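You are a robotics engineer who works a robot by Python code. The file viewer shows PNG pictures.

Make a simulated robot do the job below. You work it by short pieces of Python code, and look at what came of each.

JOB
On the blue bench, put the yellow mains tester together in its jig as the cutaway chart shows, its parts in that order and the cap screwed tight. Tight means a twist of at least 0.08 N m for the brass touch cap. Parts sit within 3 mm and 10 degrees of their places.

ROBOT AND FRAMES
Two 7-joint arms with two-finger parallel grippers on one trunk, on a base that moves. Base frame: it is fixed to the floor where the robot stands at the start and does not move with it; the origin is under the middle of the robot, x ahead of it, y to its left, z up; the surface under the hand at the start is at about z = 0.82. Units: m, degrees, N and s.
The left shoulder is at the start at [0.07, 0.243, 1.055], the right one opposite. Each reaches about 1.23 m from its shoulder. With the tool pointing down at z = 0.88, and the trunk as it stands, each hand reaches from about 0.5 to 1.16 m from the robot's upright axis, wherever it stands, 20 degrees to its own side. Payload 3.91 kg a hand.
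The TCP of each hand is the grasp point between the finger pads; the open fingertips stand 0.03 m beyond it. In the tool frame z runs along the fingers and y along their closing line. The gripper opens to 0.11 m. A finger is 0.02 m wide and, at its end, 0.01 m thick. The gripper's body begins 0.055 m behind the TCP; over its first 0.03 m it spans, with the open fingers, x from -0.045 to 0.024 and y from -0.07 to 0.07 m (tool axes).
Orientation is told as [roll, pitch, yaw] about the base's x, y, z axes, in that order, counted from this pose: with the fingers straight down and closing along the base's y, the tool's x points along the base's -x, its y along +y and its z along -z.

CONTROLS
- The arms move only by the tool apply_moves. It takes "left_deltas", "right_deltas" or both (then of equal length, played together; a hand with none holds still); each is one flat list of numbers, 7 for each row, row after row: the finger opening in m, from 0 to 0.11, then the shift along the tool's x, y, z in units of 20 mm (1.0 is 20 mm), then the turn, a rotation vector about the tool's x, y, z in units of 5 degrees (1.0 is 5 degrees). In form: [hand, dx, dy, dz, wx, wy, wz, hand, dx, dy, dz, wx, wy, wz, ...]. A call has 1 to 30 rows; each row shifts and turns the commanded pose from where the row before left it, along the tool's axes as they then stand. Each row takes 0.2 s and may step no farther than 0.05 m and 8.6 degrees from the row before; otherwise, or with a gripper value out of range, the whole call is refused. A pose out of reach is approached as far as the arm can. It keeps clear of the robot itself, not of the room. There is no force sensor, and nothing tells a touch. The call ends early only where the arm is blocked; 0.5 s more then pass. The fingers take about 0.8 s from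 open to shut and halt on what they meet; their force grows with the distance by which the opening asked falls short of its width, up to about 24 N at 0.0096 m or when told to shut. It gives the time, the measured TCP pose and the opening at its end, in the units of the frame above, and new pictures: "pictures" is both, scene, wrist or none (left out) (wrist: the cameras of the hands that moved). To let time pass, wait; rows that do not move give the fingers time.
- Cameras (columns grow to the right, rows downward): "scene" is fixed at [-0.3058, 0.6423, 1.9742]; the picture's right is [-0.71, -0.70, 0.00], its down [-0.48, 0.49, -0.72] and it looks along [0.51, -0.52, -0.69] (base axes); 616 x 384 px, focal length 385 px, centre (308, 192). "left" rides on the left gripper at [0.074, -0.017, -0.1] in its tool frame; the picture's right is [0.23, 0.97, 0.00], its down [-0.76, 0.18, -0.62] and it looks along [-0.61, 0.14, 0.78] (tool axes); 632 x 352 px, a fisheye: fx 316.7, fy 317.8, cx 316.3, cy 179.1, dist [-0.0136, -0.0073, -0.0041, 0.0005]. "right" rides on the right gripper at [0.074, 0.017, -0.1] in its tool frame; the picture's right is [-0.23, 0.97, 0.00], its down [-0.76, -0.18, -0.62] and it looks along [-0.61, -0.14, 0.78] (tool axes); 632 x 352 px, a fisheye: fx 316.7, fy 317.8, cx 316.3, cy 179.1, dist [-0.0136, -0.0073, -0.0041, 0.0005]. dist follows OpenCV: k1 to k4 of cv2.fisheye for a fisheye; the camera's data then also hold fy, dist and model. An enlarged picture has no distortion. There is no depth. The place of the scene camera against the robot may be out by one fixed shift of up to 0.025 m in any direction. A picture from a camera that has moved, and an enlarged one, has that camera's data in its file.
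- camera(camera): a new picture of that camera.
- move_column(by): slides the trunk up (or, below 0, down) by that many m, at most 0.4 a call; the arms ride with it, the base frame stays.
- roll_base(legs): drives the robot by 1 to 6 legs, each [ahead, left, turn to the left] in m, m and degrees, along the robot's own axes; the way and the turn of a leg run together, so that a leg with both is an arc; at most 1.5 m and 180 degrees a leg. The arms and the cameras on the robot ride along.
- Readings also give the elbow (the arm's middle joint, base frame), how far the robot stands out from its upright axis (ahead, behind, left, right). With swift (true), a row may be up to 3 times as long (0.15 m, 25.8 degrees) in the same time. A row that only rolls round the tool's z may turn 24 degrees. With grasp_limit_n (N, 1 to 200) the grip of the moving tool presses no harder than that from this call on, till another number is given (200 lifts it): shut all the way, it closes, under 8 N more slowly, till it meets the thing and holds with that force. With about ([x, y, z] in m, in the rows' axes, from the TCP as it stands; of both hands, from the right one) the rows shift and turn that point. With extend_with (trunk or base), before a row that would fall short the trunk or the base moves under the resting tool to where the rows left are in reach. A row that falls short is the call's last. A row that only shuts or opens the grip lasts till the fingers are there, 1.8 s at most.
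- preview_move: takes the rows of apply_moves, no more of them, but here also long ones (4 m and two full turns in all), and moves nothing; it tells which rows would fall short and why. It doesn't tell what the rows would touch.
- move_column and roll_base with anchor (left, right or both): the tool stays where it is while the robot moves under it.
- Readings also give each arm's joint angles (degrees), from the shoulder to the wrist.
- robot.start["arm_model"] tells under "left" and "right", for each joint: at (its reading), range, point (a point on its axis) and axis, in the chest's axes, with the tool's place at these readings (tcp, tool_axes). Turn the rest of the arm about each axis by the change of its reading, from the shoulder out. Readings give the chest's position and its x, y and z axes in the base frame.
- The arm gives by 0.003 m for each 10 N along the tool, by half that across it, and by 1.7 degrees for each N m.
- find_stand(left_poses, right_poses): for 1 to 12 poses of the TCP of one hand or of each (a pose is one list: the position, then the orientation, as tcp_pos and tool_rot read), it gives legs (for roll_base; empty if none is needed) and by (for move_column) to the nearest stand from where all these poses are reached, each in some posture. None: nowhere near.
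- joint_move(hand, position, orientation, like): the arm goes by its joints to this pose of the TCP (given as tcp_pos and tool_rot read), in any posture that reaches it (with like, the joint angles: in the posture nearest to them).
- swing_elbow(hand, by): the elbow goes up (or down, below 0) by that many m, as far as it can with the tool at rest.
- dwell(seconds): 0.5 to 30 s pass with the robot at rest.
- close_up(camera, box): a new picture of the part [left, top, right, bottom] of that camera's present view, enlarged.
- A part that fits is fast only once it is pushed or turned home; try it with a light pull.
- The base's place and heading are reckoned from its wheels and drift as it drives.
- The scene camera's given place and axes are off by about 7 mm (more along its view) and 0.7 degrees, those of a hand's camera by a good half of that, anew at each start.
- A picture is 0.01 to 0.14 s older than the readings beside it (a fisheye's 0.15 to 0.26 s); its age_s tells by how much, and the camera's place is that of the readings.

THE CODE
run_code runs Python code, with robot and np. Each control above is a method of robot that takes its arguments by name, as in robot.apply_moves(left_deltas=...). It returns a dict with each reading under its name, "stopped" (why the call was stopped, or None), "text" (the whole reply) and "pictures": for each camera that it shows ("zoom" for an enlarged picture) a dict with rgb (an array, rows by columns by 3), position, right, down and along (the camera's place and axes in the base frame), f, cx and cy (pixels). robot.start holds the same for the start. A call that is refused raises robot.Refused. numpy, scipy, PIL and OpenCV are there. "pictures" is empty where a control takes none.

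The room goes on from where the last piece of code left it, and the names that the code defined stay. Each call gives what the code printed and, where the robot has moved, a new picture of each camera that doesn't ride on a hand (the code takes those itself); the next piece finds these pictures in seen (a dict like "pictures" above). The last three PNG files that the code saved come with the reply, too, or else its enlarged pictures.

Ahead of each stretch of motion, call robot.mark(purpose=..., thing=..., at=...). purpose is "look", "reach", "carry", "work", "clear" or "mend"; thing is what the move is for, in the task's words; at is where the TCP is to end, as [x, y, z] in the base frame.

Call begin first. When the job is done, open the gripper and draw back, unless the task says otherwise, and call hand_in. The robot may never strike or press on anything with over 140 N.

Request:
begin()

```text
The code runs in /workdir/runs/start0.
clock: 0.0
left_tcp_pos: [0.6332, 0.5794, 1.224]
left_tool_rot: [0.0, 0.1, 0.0]
left_gripper_width: 0.1099
left_joint angles: [137.3, 72.6, -106.9, 97.8, 108.0, -115.7, 27.3]
left_elbow: [0.211, 0.7475, 1.1918]
right_tcp_pos: [0.7282, -0.0216, 1.2203]
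right_tool_rot: [-0.1, 0.2, -0.1]
right_gripper_width: 0.1098
right_joint angles: [104.4, 25.5, -69.4, 92.9, -74.6, 115.2, -106.8]
right_elbow: [0.555, -0.4417, 1.1947]
trunk travel left (down, up): [-0.5, 0.44]
robot x, y, heading: [-0.0011, 0.0029, -0.2]
stands out: [0.785, 0.27, 0.835, 0.532]
chest position: [0.0095, 0.0041, 1.0544]
chest axes: [[1.0, 0.0, -0.0087], [0.0, 1.0, -0.0034], [0.0087, 0.0034, 1.0]]
at 0 s; pictures: scene
```

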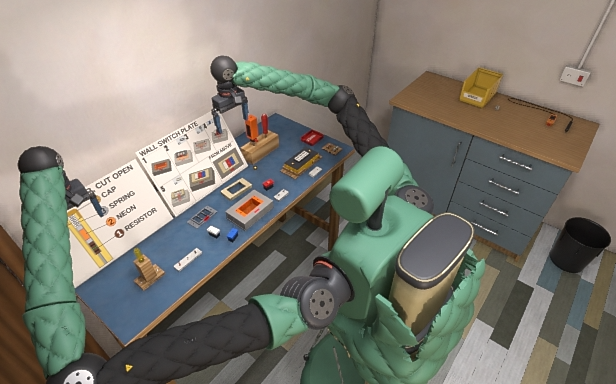

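```python
from PIL import Image
import cv2, json
print(robot.start.keys())
print(robot.start['arm_model'])
def save(p,name):
    Image.fromarray(p['rgb']).save(name)
r=robot.close_up(camera='scene',box=[50,150,200,300]); save(r['pictures']['zoom'],'z1.png'); print({k:v for k,v in r['pictures']['zoom'].items() if k!='rgb'}, r['pictures']['zoom']['rgb'].shape)
r=robot.camera(camera='left'); save(r['pictures']['left'],'l.png'); print({k:v for k,v in r['pictures']['left'].items() if k!='rgb'})
r=robot.camera(camera='right'); save(r['pictures']['right'],'r.png')
```

```text
dict_keys(['stopped', 'text', 'clock', 'left_tcp_pos', 'left_tool_rot', 'left_gripper_width', 'left_joint angles', 'left_elbow', 'right_tcp_pos', 'right_tool_rot', 'right_gripper_width', 'right_joint angles', 'right_elbow', 'trunk travel left (down, up)', 'robot x, y, heading', 'stands out', 'chest position', 'chest axes', 'pictures', 'arm_model'])
{'left': {'at': [137.34, 72.56, -106.95, 97.84, 107.96, -115.71, 27.29], 'range': [[-66.0, 170.0], [-23.0, 147.0], [-147.0, 147.0], [2.0, 144.0], [-164.0, 164.0], [-115.0, 115.0], [-172.0, 172.0]], 'point': [[0.0608, 0.1523, 0.0018], [0.0608, 0.2389, 0.0021], [0.0934, 0.3936, 0.0386], [0.2003, 0.7438, 0.1418], [0.3386, 0.711, 0.2235], [0.608, 0.5699, 0.3744], [0.6089, 0.5702, 0.3194]], 'axis': [[0.0, -1.0, -0.0034], [-0.7412, -0.0023, 0.6712], [-0.2011, -0.9533, -0.2253], [0.5224, 0.0902, -0.8479], [-0.7935, 0.4156, -0.4446], [-0.4582, -0.8888, -0.0132], [-0.0167, -0.0063, 0.9998]], 'slides': [False, False, False, False, False, False, False], 'tcp': [0.6112, 0.5711, 0.1844], 'tool_axes': [[-0.9999, -0.0002, -0.0167], [-0.0003, 1.0, 0.0063], [0.0167, 0.0063, -0.9998]]}, 'right': {'at': [104.45, 25.51, -69.36, 92.89, -74.55, 115.22, -106.79], 'range': [[-66.0, 170.0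], [-23.0, 147.0], [-147.0, 147.0], [2.0, 144.0], [-164.0, 164.0], [-115.0, 115.0], [-172.0, 172.0]], 'point': [[0.0608, -0.1594, 0.0007], [0.0608, -0.2461, 0.0004], [0.2023, -0.316, 0.038], [0.5434, -0.4481, 0.1422], [0.6169, -0.3245, 0.2211], [0.7032, -0.0313, 0.3688], [0.7041, -0.031, 0.3138]], 'axis': [[0.0, -1.0, -0.0034], [0.2579, 0.0033, -0.9662], [0.872, -0.4314, 0.2313], [-0.388, -0.3211, 0.8639], [0.2541, 0.8638, 0.4351], [-0.9573, 0.2888, -0.0143], [0.0166, 0.0054, -0.9998]], 'slides': [False, False, False, False, False, False, False], 'tcp': [0.7063, -0.0303, 0.1788], 'tool_axes': [[-0.9999, 0.0, -0.0166], [-0.0001, 1.0, 0.0054], [0.0166, 0.0054, -0.9998]]}}
{'position': array([-0.3058,  0.6423,  1.9742]), 'right': array([-0.7129, -0.7013,  0.    ]), 'down': array([-0.4831,  0.4911, -0.7249]), 'along': array([ 0.5084, -0.5168, -0.6888]), 'f': 985.1, 'cx': 776.5, 'cy': 107.5, 'age_s': 0.097} (384, 616, 3)
{'position': array([0.5598, 0.563 , 1.324 ]), 'right': array([-0.2272,  0.9738, -0.0011]), 'down': array([0.763 , 0.1788, 0.6211]), 'along': array([ 0.6051,  0.1404, -0.7837]), 'f': 316.7, 'cx': 316.3, 'cy': 179.1, 'fy': 317.8, 'dist': array([-0.0136, -0.0073, -0.0041,  0.0005]), 'model': 'fisheye', 'age_s': 0.217}
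at 0 s; pictures: z1.png, l.png, r.png
```

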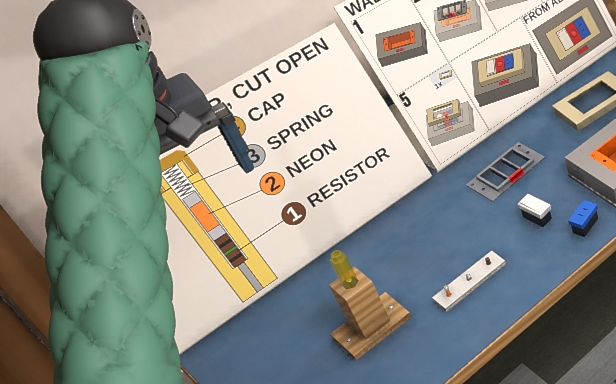

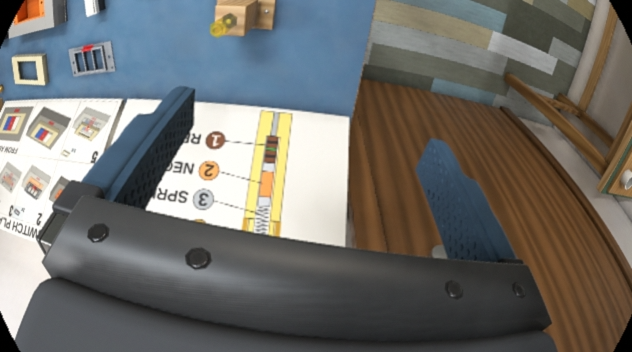

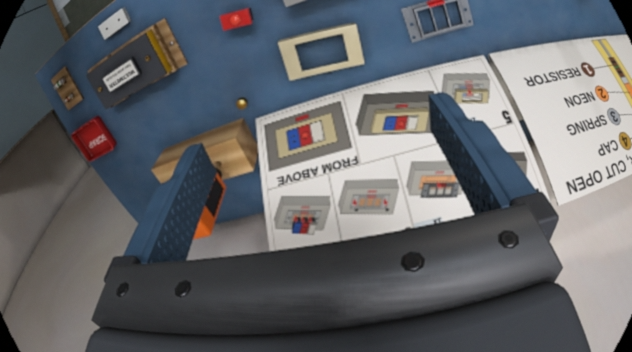

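```python
def zoom(cam,box,name):
    r=robot.close_up(camera=cam,box=box); p=r['pictures']['zoom']; save(p,name); return p
z1=zoom('scene',[125,235,210,295],'z1.png')
z2=zoom('scene',[170,240,210,275],'z2.png')
z3=zoom('scene',[230,100,350,210],'z3.png')
```

```text
at 0 s; pictures: z1.png, z2.png, z3.png
```

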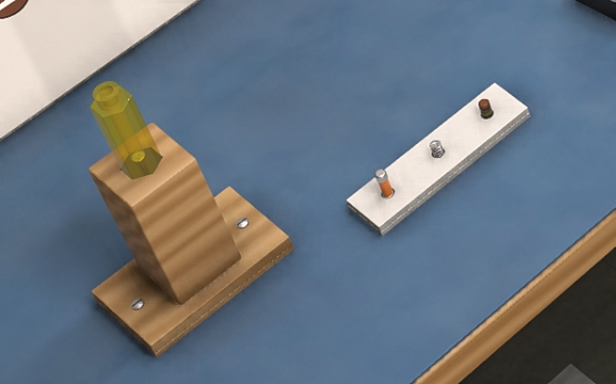

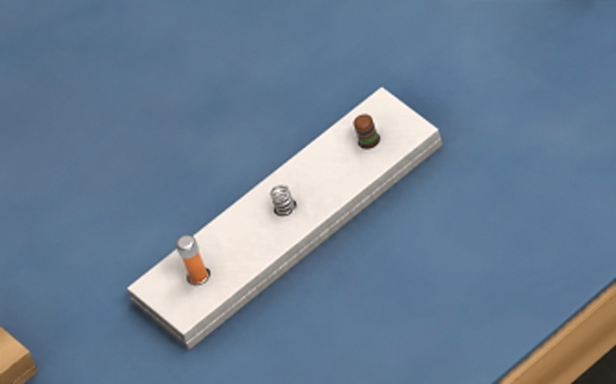

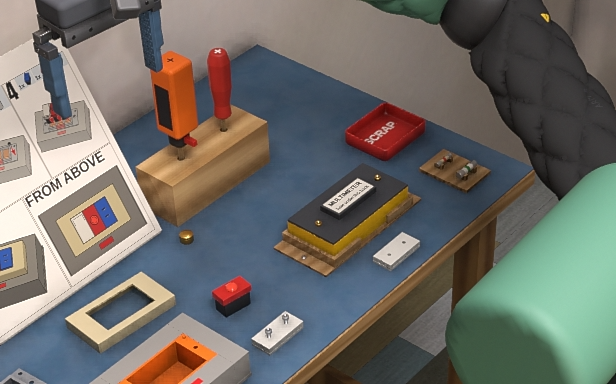

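```python
z4=zoom('scene',[257,158,297,183],'z1.png')
z5=zoom('right',[200,70,290,130],'z2.png')
z6=zoom('left',[180,90,340,250],'z3.png')
print({k:v for k,v in z5.items() if k!='rgb'})
```

```text
{'position': array([ 0.6531, -0.0039,  1.3197]), 'right': array([ 0.2275,  0.9737, -0.0015]), 'down': array([ 0.7621, -0.1771,  0.6229]), 'along': array([ 0.6062, -0.1429, -0.7823]), 'f': 1978.4, 'cx': 798.0, 'cy': 843.5, 'age_s': 0.229}
at 0 s; pictures: z1.png, z2.png, z3.png
```

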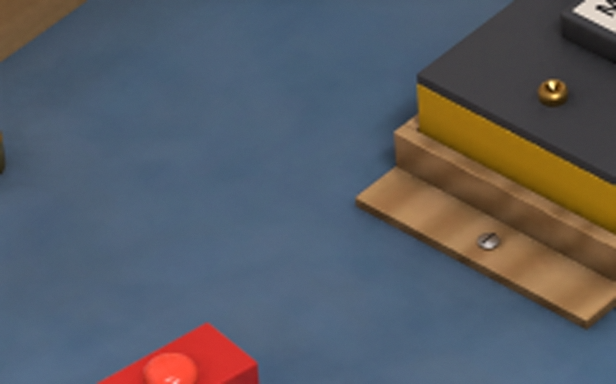

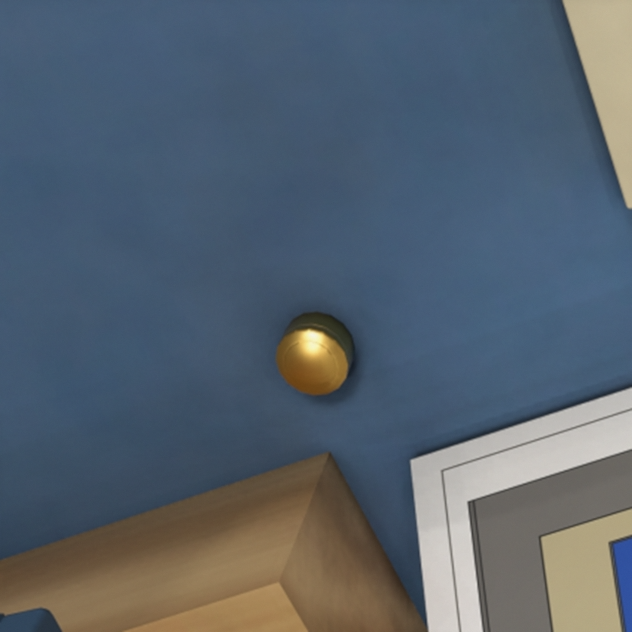

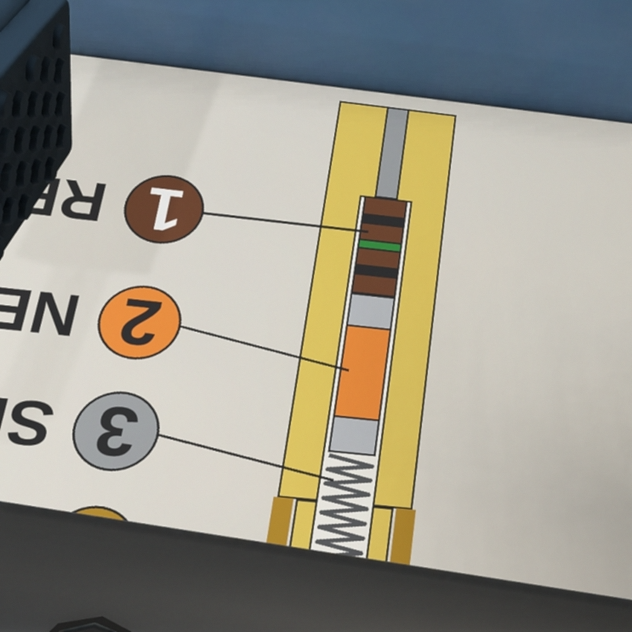

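```python
z7=zoom('left',[195,0,285,50],'z1.png')
z8=zoom('scene',[60,165,160,275],'z2.png')
z9=zoom('right',[520,20,632,210],'z3.png')
```

```text
at 0 s; pictures: z1.png, z2.png, z3.png
```

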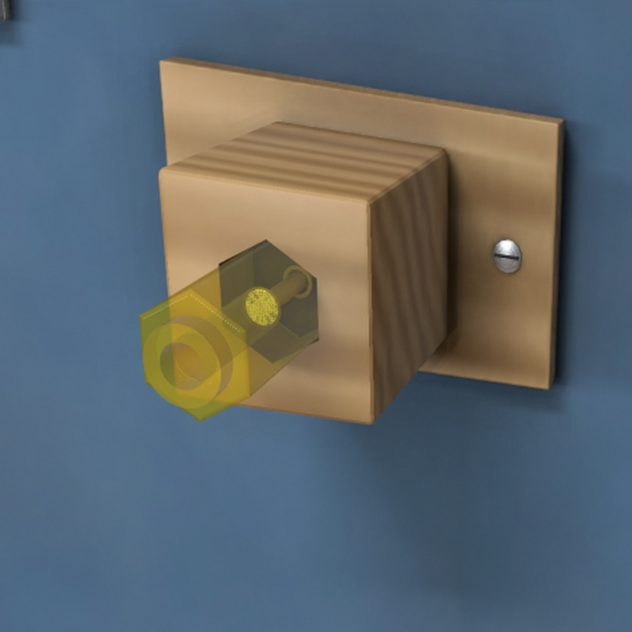

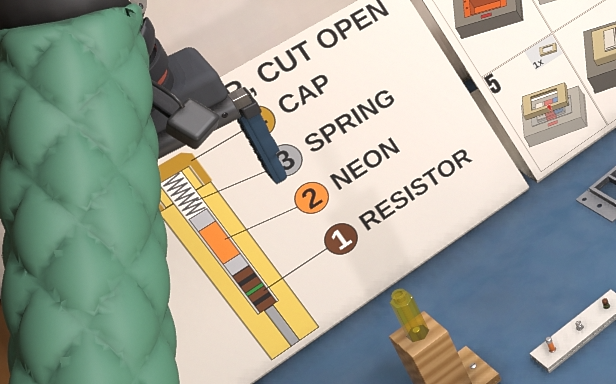

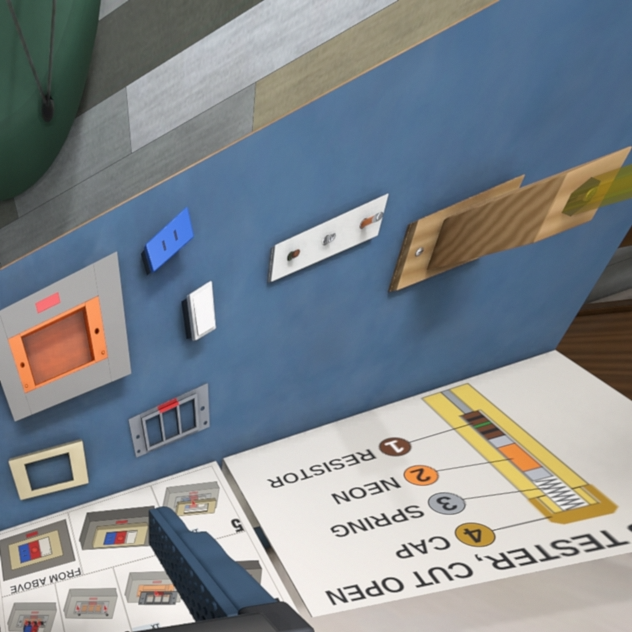

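```python
def ray(p,u,v):
    if p.get('model')=='fisheye':
        K=np.array([[p['f'],0,p['cx']],[0,p['fy'],p['cy']],[0,0,1]])
        xd=(u-p['cx'])/p['f']; yd=(v-p['cy'])/p['fy']; td=np.hypot(xd,yd); k=p['dist']; t=td
        for _ in range(30):
            t=td/(1+k[0]*t**2+k[1]*t**4+k[2]*t**6+k[3]*t**8)
        s=np.sin(t)/td if td>0 else 1
        d=np.array([xd*s,yd*s,np.cos(t)])
    else:
        d=np.array([(u-p['cx'])/p['f'],(v-p['cy'])/p['f'],1.0])
    w=d[0]*np.array(p['right'])+d[1]*np.array(p['down'])+d[2]*np.array(p['along'])
    return np.array(p['position'],float), w/np.linalg.norm(w)
def proj(p,X):
    d=np.array(X,float)-p['position']; x,y,z=d@p['right'],d@p['down'],d@p['along']
    if p.get('model')=='fisheye':
        r=np.hypot(x,y); t=np.arctan2(r,z); k=p['dist']; td=t*(1+k[0]*t**2+k[1]*t**4+k[2]*t**6+k[3]*t**8)
        return np.array([p['cx']+p['f']*td*x/r,p['cy']+p['fy']*td*y/r])
    return np.array([p['cx']+p['f']*x/z,p['cy']+p['f']*y/z])
def tri(rays):
    A=np.zeros((3,3));b=np.zeros(3)
    for o,d in rays:
        M=np.eye(3)-np.outer(d,d);A+=M;b+=M@o
    X=np.linalg.solve(A,b)
    return X,[np.linalg.norm((np.eye(3)-np.outer(d,d))@(X-o)) for o,d in rays]
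def onz(p,u,v,z):
    o,d=ray(p,u,v); return o+d*(z-o[2])/d[2]
np.set_printoptions(precision=4,suppress=True)
R0=robot.camera(camera='right')['pictures']['right']; L0=robot.camera(camera='left')['pictures']['left']; S0=robot.camera(camera='scene')['pictures']['scene']
print('tester top',tri([ray(z1,108,92),ray(z7,186,365)]))
print('screw',tri([ray(z1,137,304),ray(z7,507,256)]))
print('screw2',tri([ray(z1,242,224),ray(z9,419,252)]))
print('neon',tri([ray(z2,186,244),ray(z9,378,217)]))
print('spring',tri([ray(z2,280,193),ray(z9,331,238)]))
print('res',tri([ray(z2,363,122),ray(z9,295,255)]))
print('cap',tri([ray(z3,186,235),ray(z5,312,360)]))
z4=zoom('scene',[245,158,265,178],'z1.png')
print(proj(R0,[0.57,0.47,0.95]),proj(R0,[0.5,0.35,0.84]))
```

```text
tester top (array([0.6493, 0.4721, 0.9679]), [np.float64(0.005394745877944777), np.float64(0.005394745877944858)])
screw (array([0.6464, 0.5072, 0.8136]), [np.float64(0.00462998558434213), np.float64(0.004629985584342044)])
screw2 (array([0.6469, 0.4467, 0.8222]), [np.float64(0.0015758150562349656), np.float64(0.001575815056235207)])
neon (array([0.6088, 0.3768, 0.8362]), [np.float64(0.0007400860162121579), np.float64(0.0007400860162121072)])
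spring (array([0.6128, 0.3408, 0.8256]), [np.float64(0.0004294762028354361), np.float64(0.0004294762028355678)])
res (array([0.6175, 0.3047, 0.8263]), [np.float64(0.00023190498901167985), np.float64(0.00023190498901139604)])
cap (array([ 0.8576, -0.188 ,  0.8003]), [np.float64(0.004710820720013348), np.float64(0.00471082072001351)])
[608.3526 -70.6164] [ 511.8415 -123.0902]
at 0 s; pictures: z1.png
```

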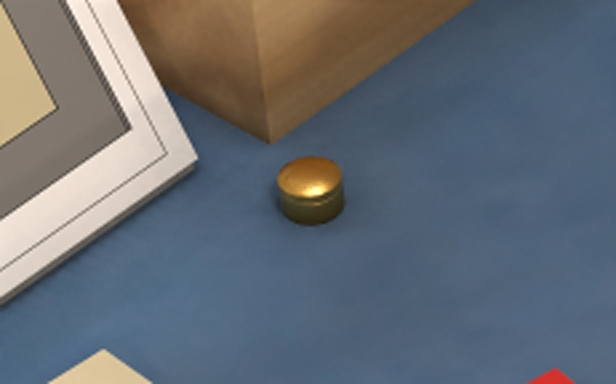

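```python
za=zoom('right',[560,0,632,72],'z1.png')
zb=zoom('left',[110,0,200,60],'z2.png')
zc=zoom('left',[20,0,140,100],'z3.png')
print(proj(R0,[0.649,0.472,0.968]),proj(R0,[0.61,0.34,0.83]),proj(L0,[0.61,0.34,0.83]))
```

```text
[622.6978 -24.4323] [517.4797 -68.0146] [170.8306 -18.3287]
at 0 s; pictures: z1.png, z2.png, z3.png
```

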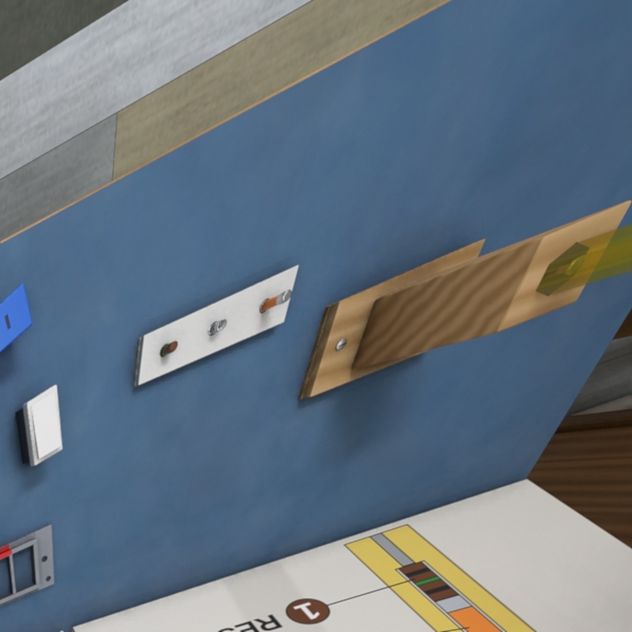

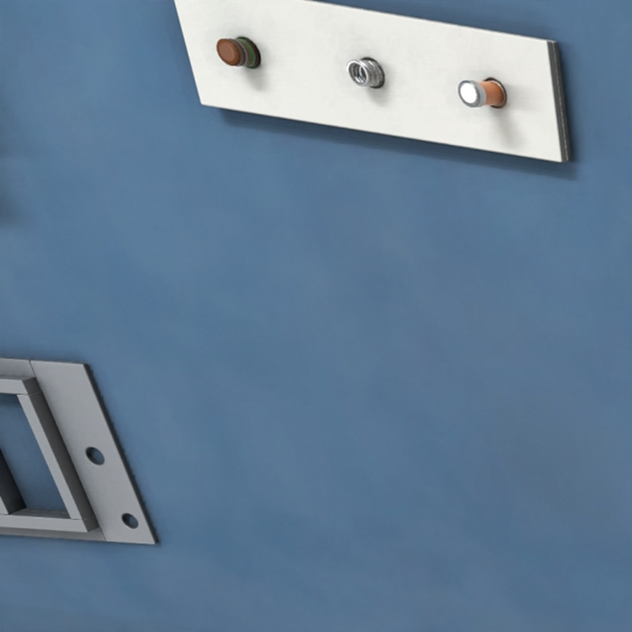

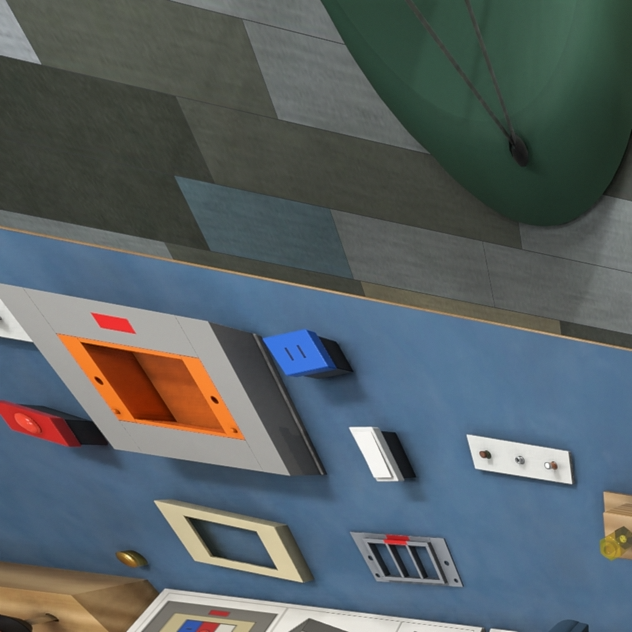

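```python
print('neon',tri([ray(zb,469,93),ray(za,287,296)]))
print('spring',tri([ray(zb,359,70),ray(za,221,326)]))
print('res',tri([ray(zb,228,51),ray(za,172,347)]))
print('rack c',tri([ray(zb,201,104),ray(za,139,385)]),tri([ray(zb,562,161),ray(za,285,322)]),tri([ray(zb,547,40),ray(za,299,265)]))
print('jig top',tri([ray(z7,162,172),ray(za,541,237)]),tri([ray(z7,369,202),ray(za,630,201)]),tri([ray(z7,372,423),ray(za,578,300)]))
print('jig base',tri([ray(z7,160,61),ray(za,337,304)]),tri([ray(z7,560,121),ray(za,485,239)]))
print('cap',tri([ray(zc,126,557),ray(z5,312,360)]))
for z in (0.82,0.83): print(onz(z5,312,360,z))
print(proj(L0,[0.85,-0.18,0.83]))
zd=zoom('left',[0,60,30,90],'z1.png')
```

```text
neon (array([0.6104, 0.3681, 0.85  ]), [np.float64(0.00021305378918585216), np.float64(0.0002130537891856917)])
spring (array([0.6139, 0.3321, 0.8393]), [np.float64(0.0007676361894555176), np.float64(0.0007676361894556645)])
res (array([0.6175, 0.2958, 0.8413]), [np.float64(0.0004560511311343618), np.float64(0.00045605113113443644)])
rack c (array([0.6341, 0.2802, 0.8327]), [np.float64(0.00048260249119469185), np.float64(0.0004826024911945813)]) (array([0.6234, 0.3877, 0.8319]), [np.float64(0.0002042753973972373), np.float64(0.00020427539739726298)]) (array([0.5938, 0.3846, 0.8311]), [np.float64(0.0002390169139225432), np.float64(0.00023901691392253231)])
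jig top (array([0.628 , 0.4496, 0.9237]), [np.float64(0.0008482135122719003), np.float64(0.0008482135122720106)]) (array([0.6243, 0.4886, 0.9242]), [np.float64(0.0004545459230439675), np.float64(0.0004545459230440297)]) (array([0.6628, 0.4924, 0.9258]), [np.float64(0.0006799931037703307), np.float64(0.000679993103770186)])
jig base (array([0.6227, 0.4233, 0.8323]), [np.float64(2.7343046222358632e-05), np.float64(2.7343046222157692e-05)]) (array([0.613 , 0.5134, 0.8327]), [np.float64(0.0003516428939890204), np.float64(0.00035164289398902684)])
cap (array([ 0.8369, -0.1779,  0.8403]), [np.float64(0.002850356751016757), np.float64(0.002850356751017)])
[ 0.8478 -0.1851  0.82  ]
[ 0.8439 -0.1815  0.83  ]
[ 2.228  91.9128]
at 0 s; pictures: z1.png
```

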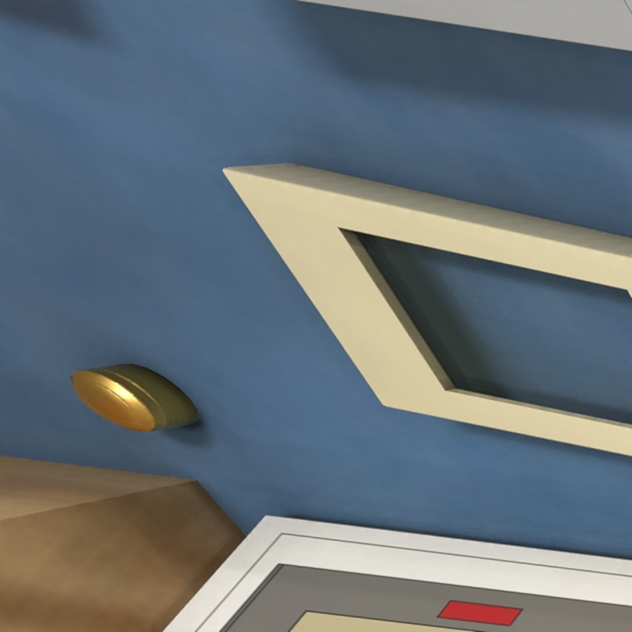

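```python
from scipy.spatial.transform import Rotation as Rot
R00=np.diag([-1.,1,-1])
def Rtool(rpy): return Rot.from_euler('xyz',rpy,degrees=True).as_matrix()@R00
st=robot.start
zf1=zoom('left',[130,70,230,170],'z1.png')
zf2=zoom('left',[390,120,490,220],'z2.png')
TL=np.array(st['left_tcp_pos']); RL=Rtool(st['left_tool_rot'])
for y in (-0.065,-0.055,0.055,0.065):
    for x in (-0.01,0,0.01):
        print(x,y,proj(zf1 if y<0 else zf2,TL+RL@[x,y,0.03]))
print(RL.T@(L0['position']-TL), RL.T@L0['right'],RL.T@L0['down'],RL.T@L0['along'])
print(z7['f'], np.linalg.norm(z7['position']-[0.645,0.471,0.97]), (np.array([0.645,0.471,0.97])-z7['position'])@z7['along'])
```

```text
-0.01 -0.065 [374.0858 380.3453]
0 -0.065 [368.9665 288.3468]
0.01 -0.065 [363.3816 187.9819]
-0.01 -0.055 [478.2704 400.8029]
0 -0.055 [477.6883 310.6024]
0.01 -0.055 [477.0537 212.2844]
-0.01 0.055 [122.9675 325.6462]
0 0.055 [166.5731 244.2022]
0.01 0.055 [213.6996 156.1822]
-0.01 0.065 [215.8368 343.882 ]
0 0.065 [262.6258 263.8644]
0.01 0.065 [313.1578 177.4459]
[ 0.0736 -0.0164 -0.0999] [0.2272 0.9738 0.0015] [-0.7619  0.1788 -0.6224] [-0.6065  0.1404  0.7826]
1777.1 0.37555164757993015 0.3160675200000001
at 0 s; pictures: z1.png, z2.png
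```

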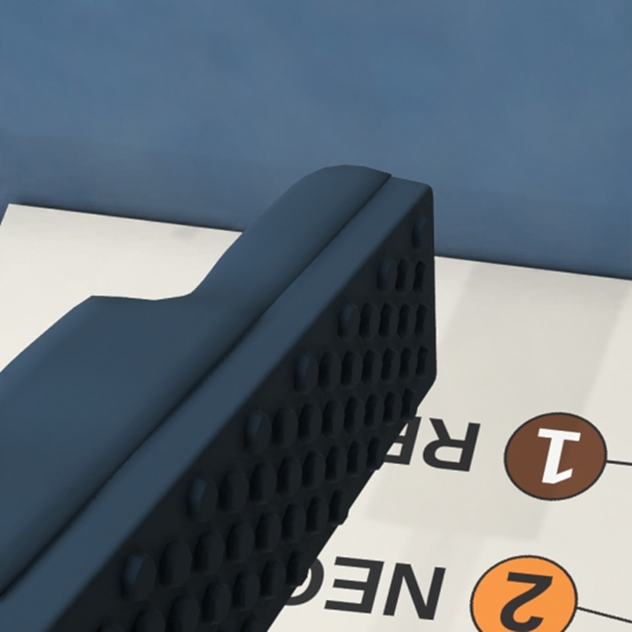

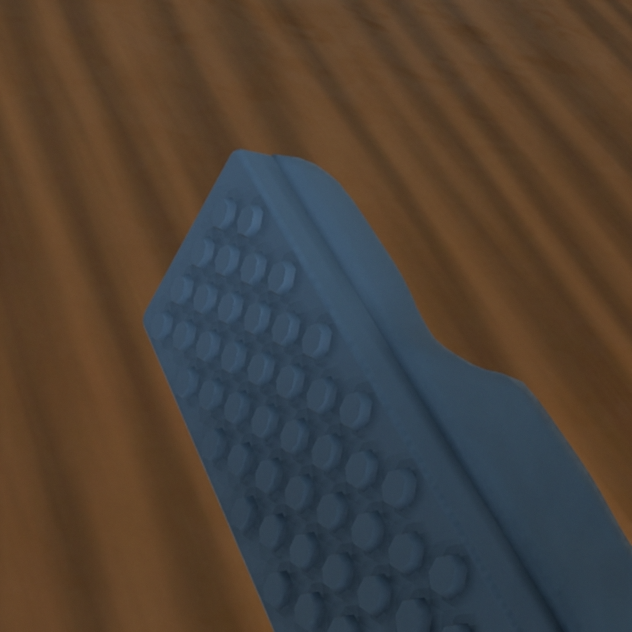

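```python
g1=zoom('scene',[185,50,285,150],'z1.png')
g2=zoom('scene',[20,140,130,230],'z2.png')
from scipy.optimize import least_squares
def tocam(p,T,R):  # camera description in tool frame
    q=dict(p); q['position']=R.T@(p['position']-T)
    for k in('right','down','along'): q[k]=R.T@p[k]
    return q
a=tocam(zf1,TL,RL); b=tocam(zf2,TL,RL)
def f(x):
    o=[]
    for c,s,pts in((a,-1,[(433,186),(437,378)]),(b,1,[(236,150),(144,322)])):
        for xx,uv in zip((0.01,-0.01),pts):
            o+=list(proj(c,np.array([xx*x[4],s*(0.055+x[3]),0.03])-x[:3])-uv)
    return o+[x[3]*2000,(x[4]-1)*50]
s=least_squares(f,[0,0,0,0,1]); print(s.x,s.fun)
```

```text
[-0.0043  0.0018  0.0054  0.0004  0.9622] [-1.0637  2.5476 -0.0571  3.5226  1.1427 -2.7331 -0.0147 -3.3634  0.8204
 -1.8897]
at 0 s; pictures: z1.png, z2.png
```

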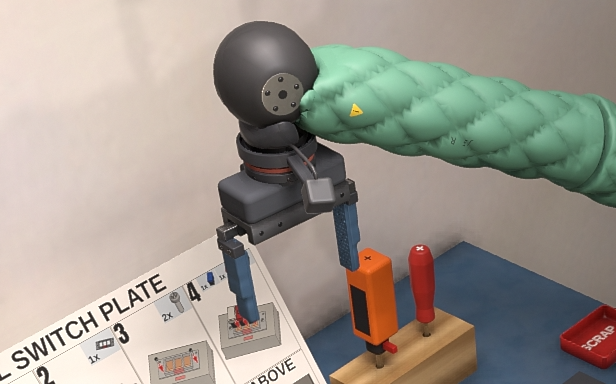

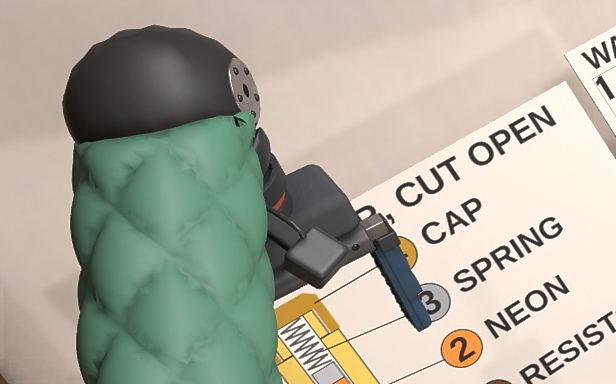

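```python
for i,box in enumerate(([612,0,632,40],[560,0,632,12],[590,0,632,10])):
    q=zoom('right',box,f'z{i+1}.png'); print(q['f'],q['cx'],q['cy'],proj(q,[0.645,0.471,0.97]))
```

```text
457.2 -348.6 980.3 [701.273 278.765]
467.4 -370.4 1002.0 [702.8954 284.814 ]
508.7 -459.0 1090.7 [709.133  310.1426]
at 0 s; pictures: z1.png, z2.png, z3.png
```

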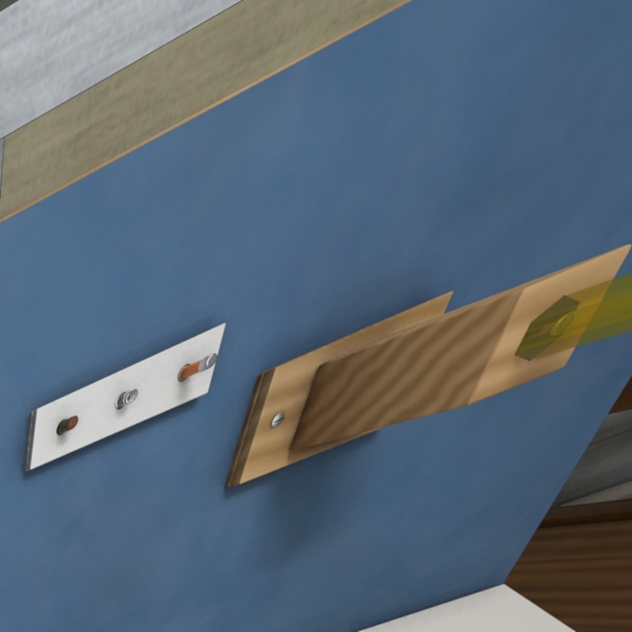

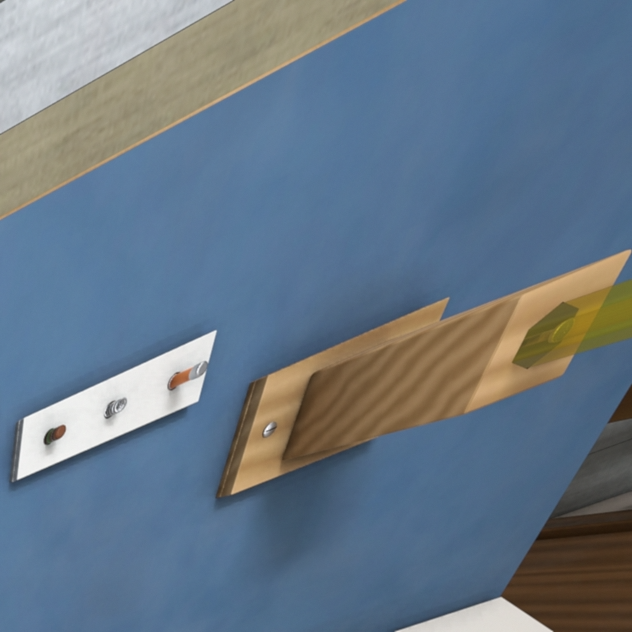

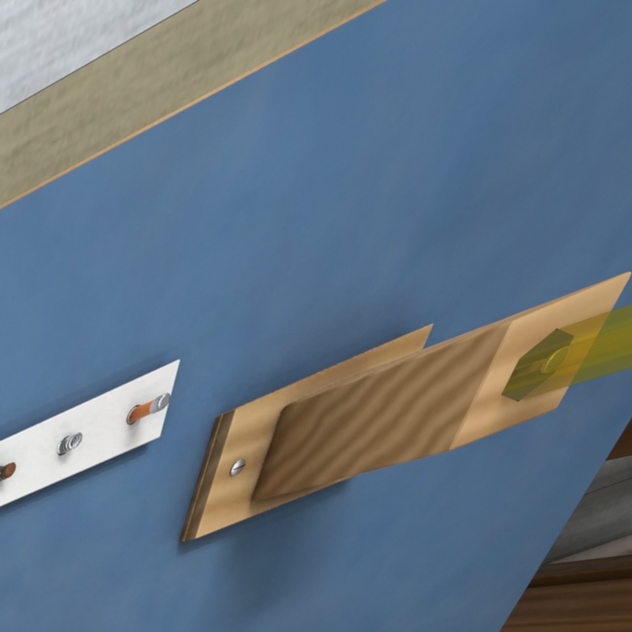

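```python
ze=zoom('right',[130,90,290,250],'z1.png')
zg=zoom('scene',[215,105,295,185],'z2.png')
zh=zoom('scene',[60,110,260,290],'z3.png')
```

```text
at 0 s; pictures: z1.png, z2.png, z3.png
```

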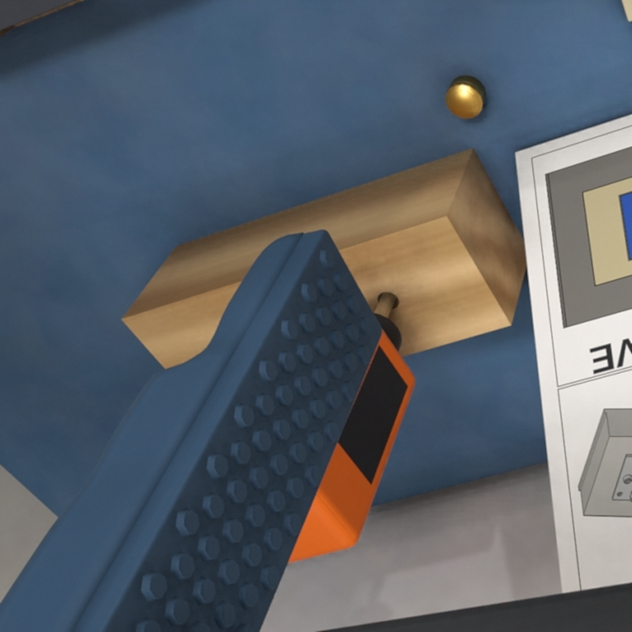

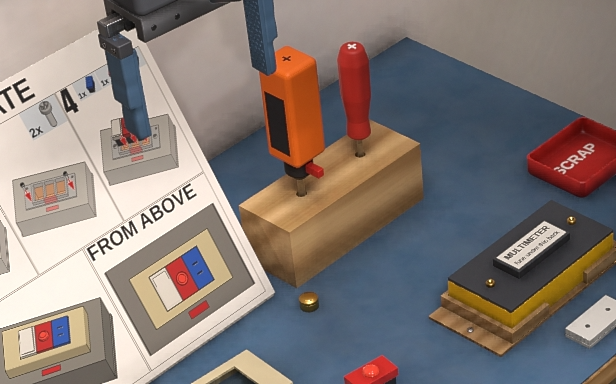

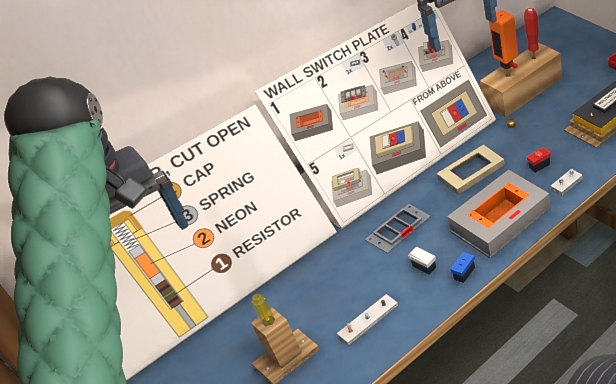

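```python
def adj(p,x):
    q=dict(p); q['position']=p['position']+x[:3]; Q=Rot.from_rotvec(x[3:6]).as_matrix()
    for k in('right','down','along'): q[k]=Q@p[k]
    return q
obs={
'neon':[('S',z2,186,244),('L',zb,469,93),('R',za,287,296)],
'spring':[('S',z2,280,193),('L',zb,359,70),('R',za,221,326)],
'res':[('S',z2,363,122),('L',zb,228,51),('R',za,172,347)],
'rk1':[('S',z2,382,87),('L',zb,201,104),('R',za,139,385)],
'rk2':[('S',z2,128,289),('L',zb,562,161),('R',za,285,322)],
'rk3':[('S',z2,187,336),('L',zb,547,40),('R',za,299,265)],
'screw':[('S',z1,137,304),('L',z7,507,256)],
'screw2':[('S',z1,242,224),('R',za,342,344)],
'jt1':[('S',z1,196,161),('L',z7,162,172),('R',za,541,237)],
'jt2':[('S',z1,131,207),('L',z7,369,202),('R',za,630,201)],
'jt3':[('S',z1,89,169),('L',z7,372,423),('R',za,578,300)],
'top':[('S',z1,106,92),('L',z7,184,366)],
'cap':[('S',z4,309,176),('R',z5,312,360),('L',zd,113,400)],
'blk0':[('S',z4,270,143),('R',z5,329,453),('L',zd,196,481)],
'chart0':[('S',z4,197,157),('R',z5,411,459),('L',zd,266,516)],
'blk1':[('S',zg,288,232),('R',ze,448,216)],
'blk2':[('S',zg,240,205),('R',ze,511,324)],
'blk3':[('S',zg,421,143),('R',ze,122,319)],
'hole':[('S',zg,302,194),('R',ze,388,301)],
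'etop':[('S',zg,301,74),('R',ze,356,545)],
'chartB':[('S',zh,337,235),('R',z9,224,458)],
'chartBtop':[('S',zh,258,103),('R',z9,312,616)],
'n1':[('S',z8,341,239),('L',z6,164,209),('R',z9,394,447)],
'n2':[('S',z8,312,197),('L',z6,139,322),('R',z9,421,474)],
}
names=list(obs)
def res(x):
    C={'S':x[:6],'L':x[6:12],'R':x[12:18]}; P=x[18:].reshape(-1,3); o=[]
    for n,X in zip(names,P):
        for c,p,u,v in obs[n]:
            o+=list((proj(adj(p,C[c]),X)-[u,v])/2.0)
    o+=list(x[:3]/0.015)+list(x[3:6]/0.008)+list(x[6:9]/0.003)+list(x[9:12]/0.005)+list(x[12:15]/0.003)+list(x[15:18]/0.005)
    return np.array(o)
x0=np.r_[np.zeros(18),np.concatenate([tri([ray(p,u,v) for c,p,u,v in obs[n]])[0] for n in names])]
s=least_squares(res,x0,loss='soft_l1'); print(s.x[:18].reshape(3,6)); print(np.abs(s.fun).max())
for n,X in zip(names,s.x[18:].reshape(-1,3)): print(n,X)
CS=s.x[:6]
```

```text
[[ 0.0006  0.      0.0149 -0.0008 -0.0016 -0.005 ]
 [ 0.0005 -0.0004 -0.0026  0.0019  0.001   0.0064]
 [-0.0005  0.0004  0.0018  0.0009 -0.001  -0.0017]]
17.818766601050385
neon [0.611  0.3703 0.8503]
spring [0.6145 0.3344 0.8398]
res [0.6185 0.2986 0.8418]
rk1 [0.635  0.2826 0.8319]
rk2 [0.6239 0.3895 0.8318]
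rk3 [0.5943 0.3862 0.8312]
screw [0.6425 0.5067 0.8361]
screw2 [0.6489 0.4398 0.8356]
jt1 [0.6287 0.4518 0.9253]
jt2 [0.6246 0.4903 0.9258]
jt3 [0.663  0.4942 0.9269]
top [0.6456 0.4732 0.9879]
cap [ 0.8431 -0.1803  0.8336]
blk0 [ 0.8743 -0.1901  0.8228]
chart0 [ 0.8789 -0.1666  0.8285]
blk1 [ 0.8738 -0.1886  0.8933]
blk2 [ 0.9419 -0.1822  0.8932]
blk3 [ 0.8951 -0.3805  0.8894]
hole [ 0.9164 -0.2404  0.8889]
etop [ 1.0083 -0.2797  0.9674]
chartB [0.8353 0.2646 0.8218]
chartBtop [0.9698 0.2717 1.0717]
n1 [0.852  0.4628 0.8904]
n2 [0.8779 0.4654 0.9383]
at 0 s; pictures: none, as the robot has not moved
```

```python
from scipy.interpolate import CubicSpline, PchipInterpolator
state={'r':robot.start}
def pose(h,r=None):
    r=r or state['r']; return np.array(r[h+'_tcp_pos']), Rtool(r[h+'_tool_rot'])
cmd={h:list(pose(h)) for h in('left','right')}   # commanded pose as reckoned
grip={'left':0.11,'right':0.11}
def plan(h,pts,rpy=None,op=None,step=0.035,astep=7.0,n=None,opspan=(0,1),rspan=(0,1),start=None):
    P0,Rc=start or cmd[h]
    W=np.array([P0]+[np.array(p,float) for p in pts]); d=np.r_[0,np.cumsum(np.maximum(np.linalg.norm(np.diff(W,axis=0),axis=1),1e-6))]
    sp=PchipInterpolator(d/d[-1],W) if len(W)>2 else (lambda s:W[0]+(W[1]-W[0])*s)
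    R1=Rc if rpy is None else (Rtool(rpy) if np.ndim(rpy)==1 else rpy)
    rv=Rot.from_matrix(R1@Rc.T).as_rotvec(); ang=np.degrees(np.linalg.norm(rv))
    if n is None: n=int(max(2,np.ceil(1.35*d[-1]/step),np.ceil(1.35*ang/astep/(rspan[1]-rspan[0]))))
    o0=grip[h]; o1=o0 if op is None else op
    rows=[];Pp,Rp=P0,Rc
    for i in range(1,n+1):
        t=i/n; s=0.4*t+0.6*(3*t*t-2*t**3)
        Pn=np.array(sp(s)); Rn=Rot.from_rotvec(rv*np.clip((s-rspan[0])/(rspan[1]-rspan[0]),0,1)).as_matrix()@Rc
        o=o0+(o1-o0)*np.clip((t-opspan[0])/(opspan[1]-opspan[0]),0,1)
        rows+=[float(o)]+list(Rp.T@(Pn-Pp)/0.02)+list(np.degrees(Rot.from_matrix(Rp.T@Rn).as_rotvec())/5)
        Pp,Rp=Pn,Rn
    return [float(v) for v in rows],(Pp,Rp,o1)
def show(r):
    print('t',r['clock'],'stopped',r['stopped'])
    for h in('left','right'):
        if h+'_tcp_pos' in r: print(h,r[h+'_tcp_pos'],r[h+'_tool_rot'],r[h+'_gripper_width'],'j',r.get(h+'_joint angles'),'el',r.get(h+'_elbow'))
    print('chest',r.get('chest position'))
def run(h,rows,end,**kw):
    r=robot.apply_moves(**{h+'_deltas':rows},**kw)
    cmd[h]=[end[0],end[1]]; grip[h]=end[2]; state['r']={**state['r'],**r}; show(r); return r
def go(h,pts,rpy=None,op=None,kw={},**k):
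    rows,end=plan(h,pts,rpy,op,**k); return run(h,rows,end,**kw)
rows,end=plan('right',[[0.812,-0.163,0.98]],[0,0,-20],0.04)
print(len(rows)//7, robot.preview_move(right_deltas=rows)['text'])
rows2,_=plan('right',[[0.812,-0.163,0.98],[0.843,-0.18,0.855]],[0,0,-20],0.04)
print(robot.preview_move(right_deltas=rows2)['text'])
```

```text
12 every row is in reach
every row is in reach
at 0 s; pictures: scene
```

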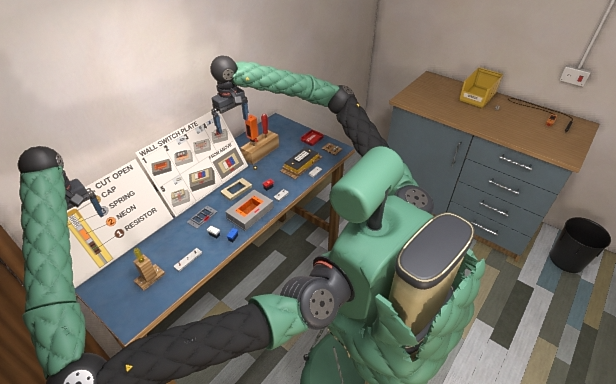

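```python
robot.mark(purpose='reach',thing='brass touch cap',at=[0.843,-0.18,0.855])
r=run('right',rows,end)
PR1=robot.camera(camera='right')['pictures']['right']; save(PR1,'r.png'); poseR1=pose('right')
def zat(cam,X,half,name,P=None):
    P=P or robot.camera(camera=cam)['pictures'][cam]
    if cam=='scene': u,v=proj(adj(P,CS),X)
    else: u,v=proj(P,X)
    H,W=P['rgb'].shape[:2]
    u=np.clip(u,half,W-half); v=np.clip(v,half,H-half)
    return zoom(cam,[int(u-half),int(v-half),int(u+half),int(v+half)],name)
c1=zat('right',[0.843,-0.18,0.83],45,'z1.png')
sg1=zat('scene',[0.86,-0.2,0.98],45,'z2.png')
```

```text
t 3.5 stopped None
left [0.6331, 0.5794, 1.2239] [-0.1, 0.2, 0.0] 0.1099 j [137.3, 72.7, -107.0, 97.8, 107.9, -115.6, 27.2] el [0.209, 0.7494, 1.1925]
right [0.8101, -0.1651, 0.981] [0.0, -0.3, -19.9] 0.0402 j [101.9, 40.3, -93.2, 97.2, -81.1, 92.9, -103.1] el [0.4986, -0.5639, 1.1462]
chest [0.0093, 0.0019, 1.0554]
at 4 s; pictures: scene, r.png, z1.png, z2.png
```

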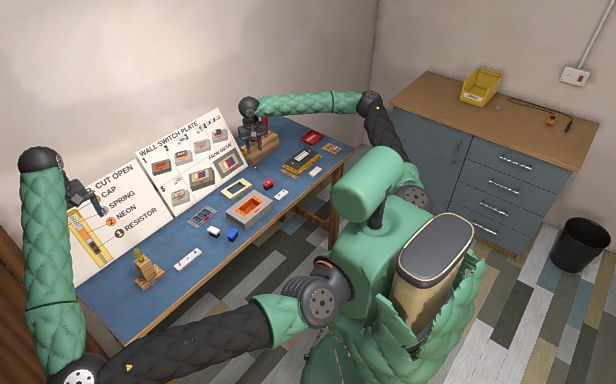

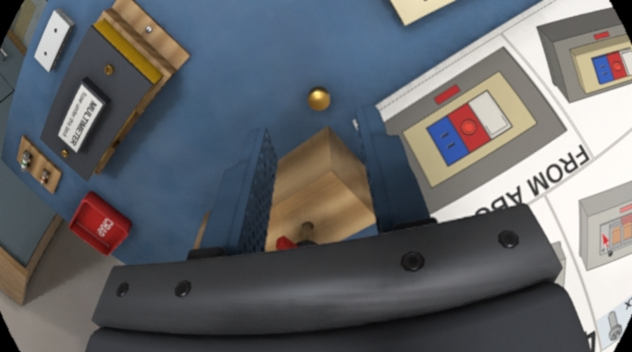

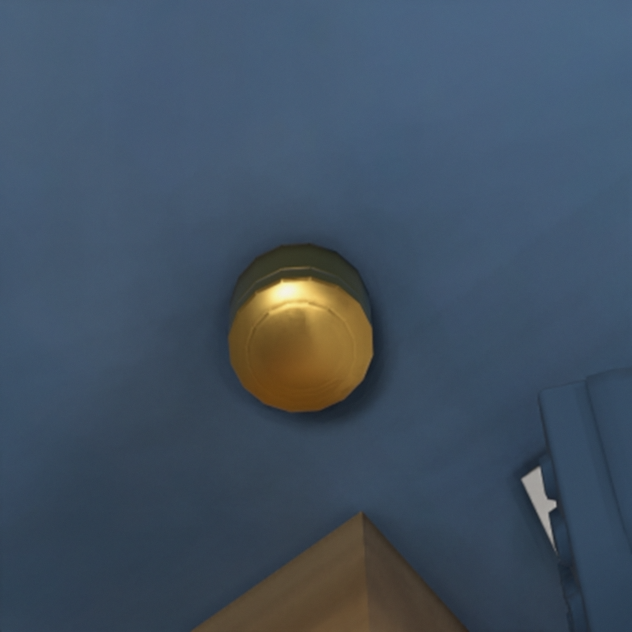

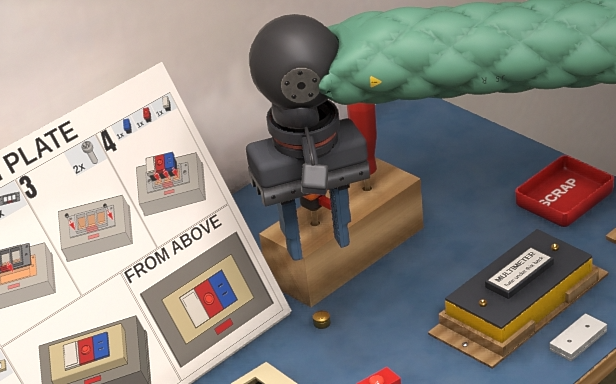

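```python
c2=zoom('right',[245,85,395,185],'z1.png')
c3=zoom('right',[255,180,355,270],'z2.png')
c4=zoom('right',[120,10,210,100],'z3.png')
print(c1['f'])
```

```text
2041.2
at 4 s; pictures: z1.png, z2.png, z3.png
```

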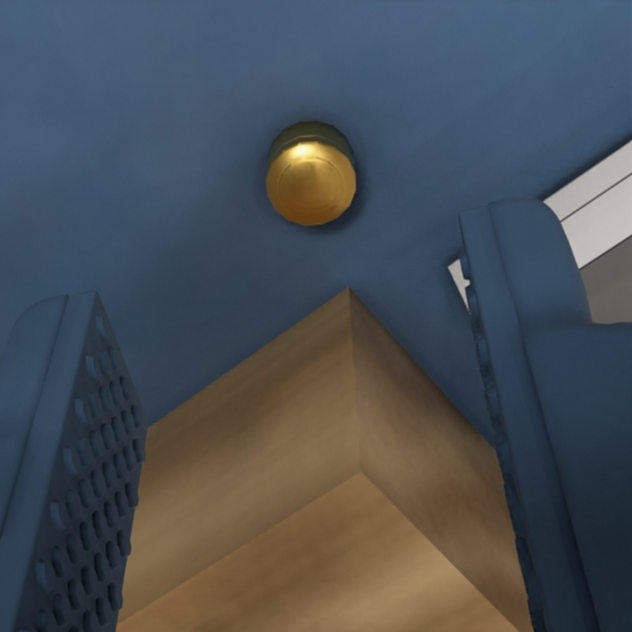

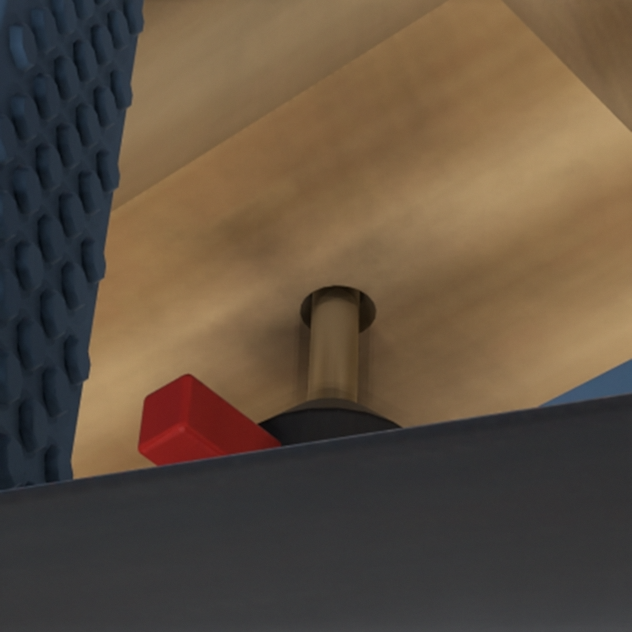

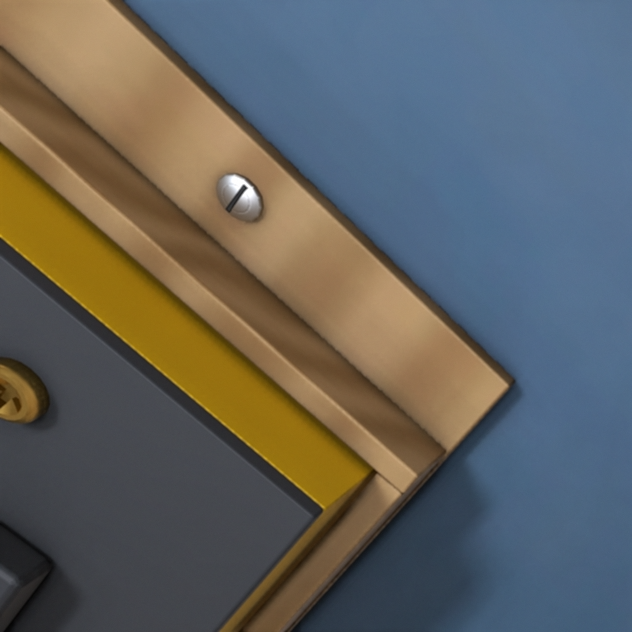

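```python
TR0=np.array(st['right_tcp_pos']); RR0=Rtool(st['right_tool_rot'])
fo=[(tocam(ze,TR0,RR0),0.1098,-1,0.01,(325,231)),(tocam(ze,TR0,RR0),0.1098,-1,-0.01,(382,330)),
    (tocam(z9,TR0,RR0),0.1098,1,0.01,(149,508)),
    (tocam(c2,*poseR1),0.0402,-1,0.01,(97,291)),(tocam(c2,*poseR1),0.0402,-1,-0.01,(146,428)),(tocam(c2,*poseR1),0.0402,1,0.01,(459,212))]
def f(x):
    o=[]
    for c,w,s_,xx,uv in fo: o+=list(proj(c,np.array([xx*x[4],s_*(w/2+x[3]),0.03])-x[:3])-uv)
    return o+[x[3]*500,(x[4]-1)*20]
s=least_squares(f,[0,0,0,0,1]); print(s.x,s.fun)
print('blk0',tri([ray(z5,329,453),ray(c1,362,512)]))
print('blk1',tri([ray(ze,448,216),ray(c2,361,472)]))
print('hole',tri([ray(ze,388,301),ray(c3,338,310)]))
print('cap',tri([ray(z5,312,360),ray(c1,301,345)]))
print('trig',tri([ray(adj(zg,CS),320,172),ray(c3,165,415)]))
for z in (0.93,0.95,1.0,1.05): print(z,onz(adj(zg,CS),296,168,z),onz(adj(zg,CS),301,74,z))
```

```text
[-0.0015 -0.0003  0.0019  0.0008  0.9669] [ 0.4086 -2.0107  0.2621  2.5711  2.0907  2.4513 -1.4167 -0.5407  0.4884
 -2.1625 -0.04    1.6032  0.3949 -0.6626]
blk0 (array([ 0.8792, -0.1947,  0.8096]), [np.float64(0.000417404467071149), np.float64(0.00041740446707134933)])
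blk1 (array([ 0.8804, -0.1948,  0.8799]), [np.float64(0.000714167698966396), np.float64(0.000714167698966417)])
hole (array([ 0.9176, -0.2421,  0.8858]), [np.float64(0.0006300072958937857), np.float64(0.0006300072958938051)])
cap (array([ 0.8478, -0.1854,  0.8192]), [np.float64(0.0002949246980272843), np.float64(0.0002949246980271825)])
trig (array([ 0.8655, -0.2279,  0.9484]), [np.float64(0.0003542706337141408), np.float64(0.0003542706337142138)])
0.93 [ 0.9077 -0.2308  0.93  ] [ 1.0319 -0.3409  0.93  ]
0.95 [ 0.8848 -0.2143  0.95  ] [ 1.0067 -0.3223  0.95  ]
1.0 [ 0.8276 -0.1731  1.    ] [ 0.9435 -0.2759  1.    ]
1.05 [ 0.7703 -0.1318  1.05  ] [ 0.8804 -0.2295  1.05  ]
at 4 s; pictures: none, as the robot has not moved
```

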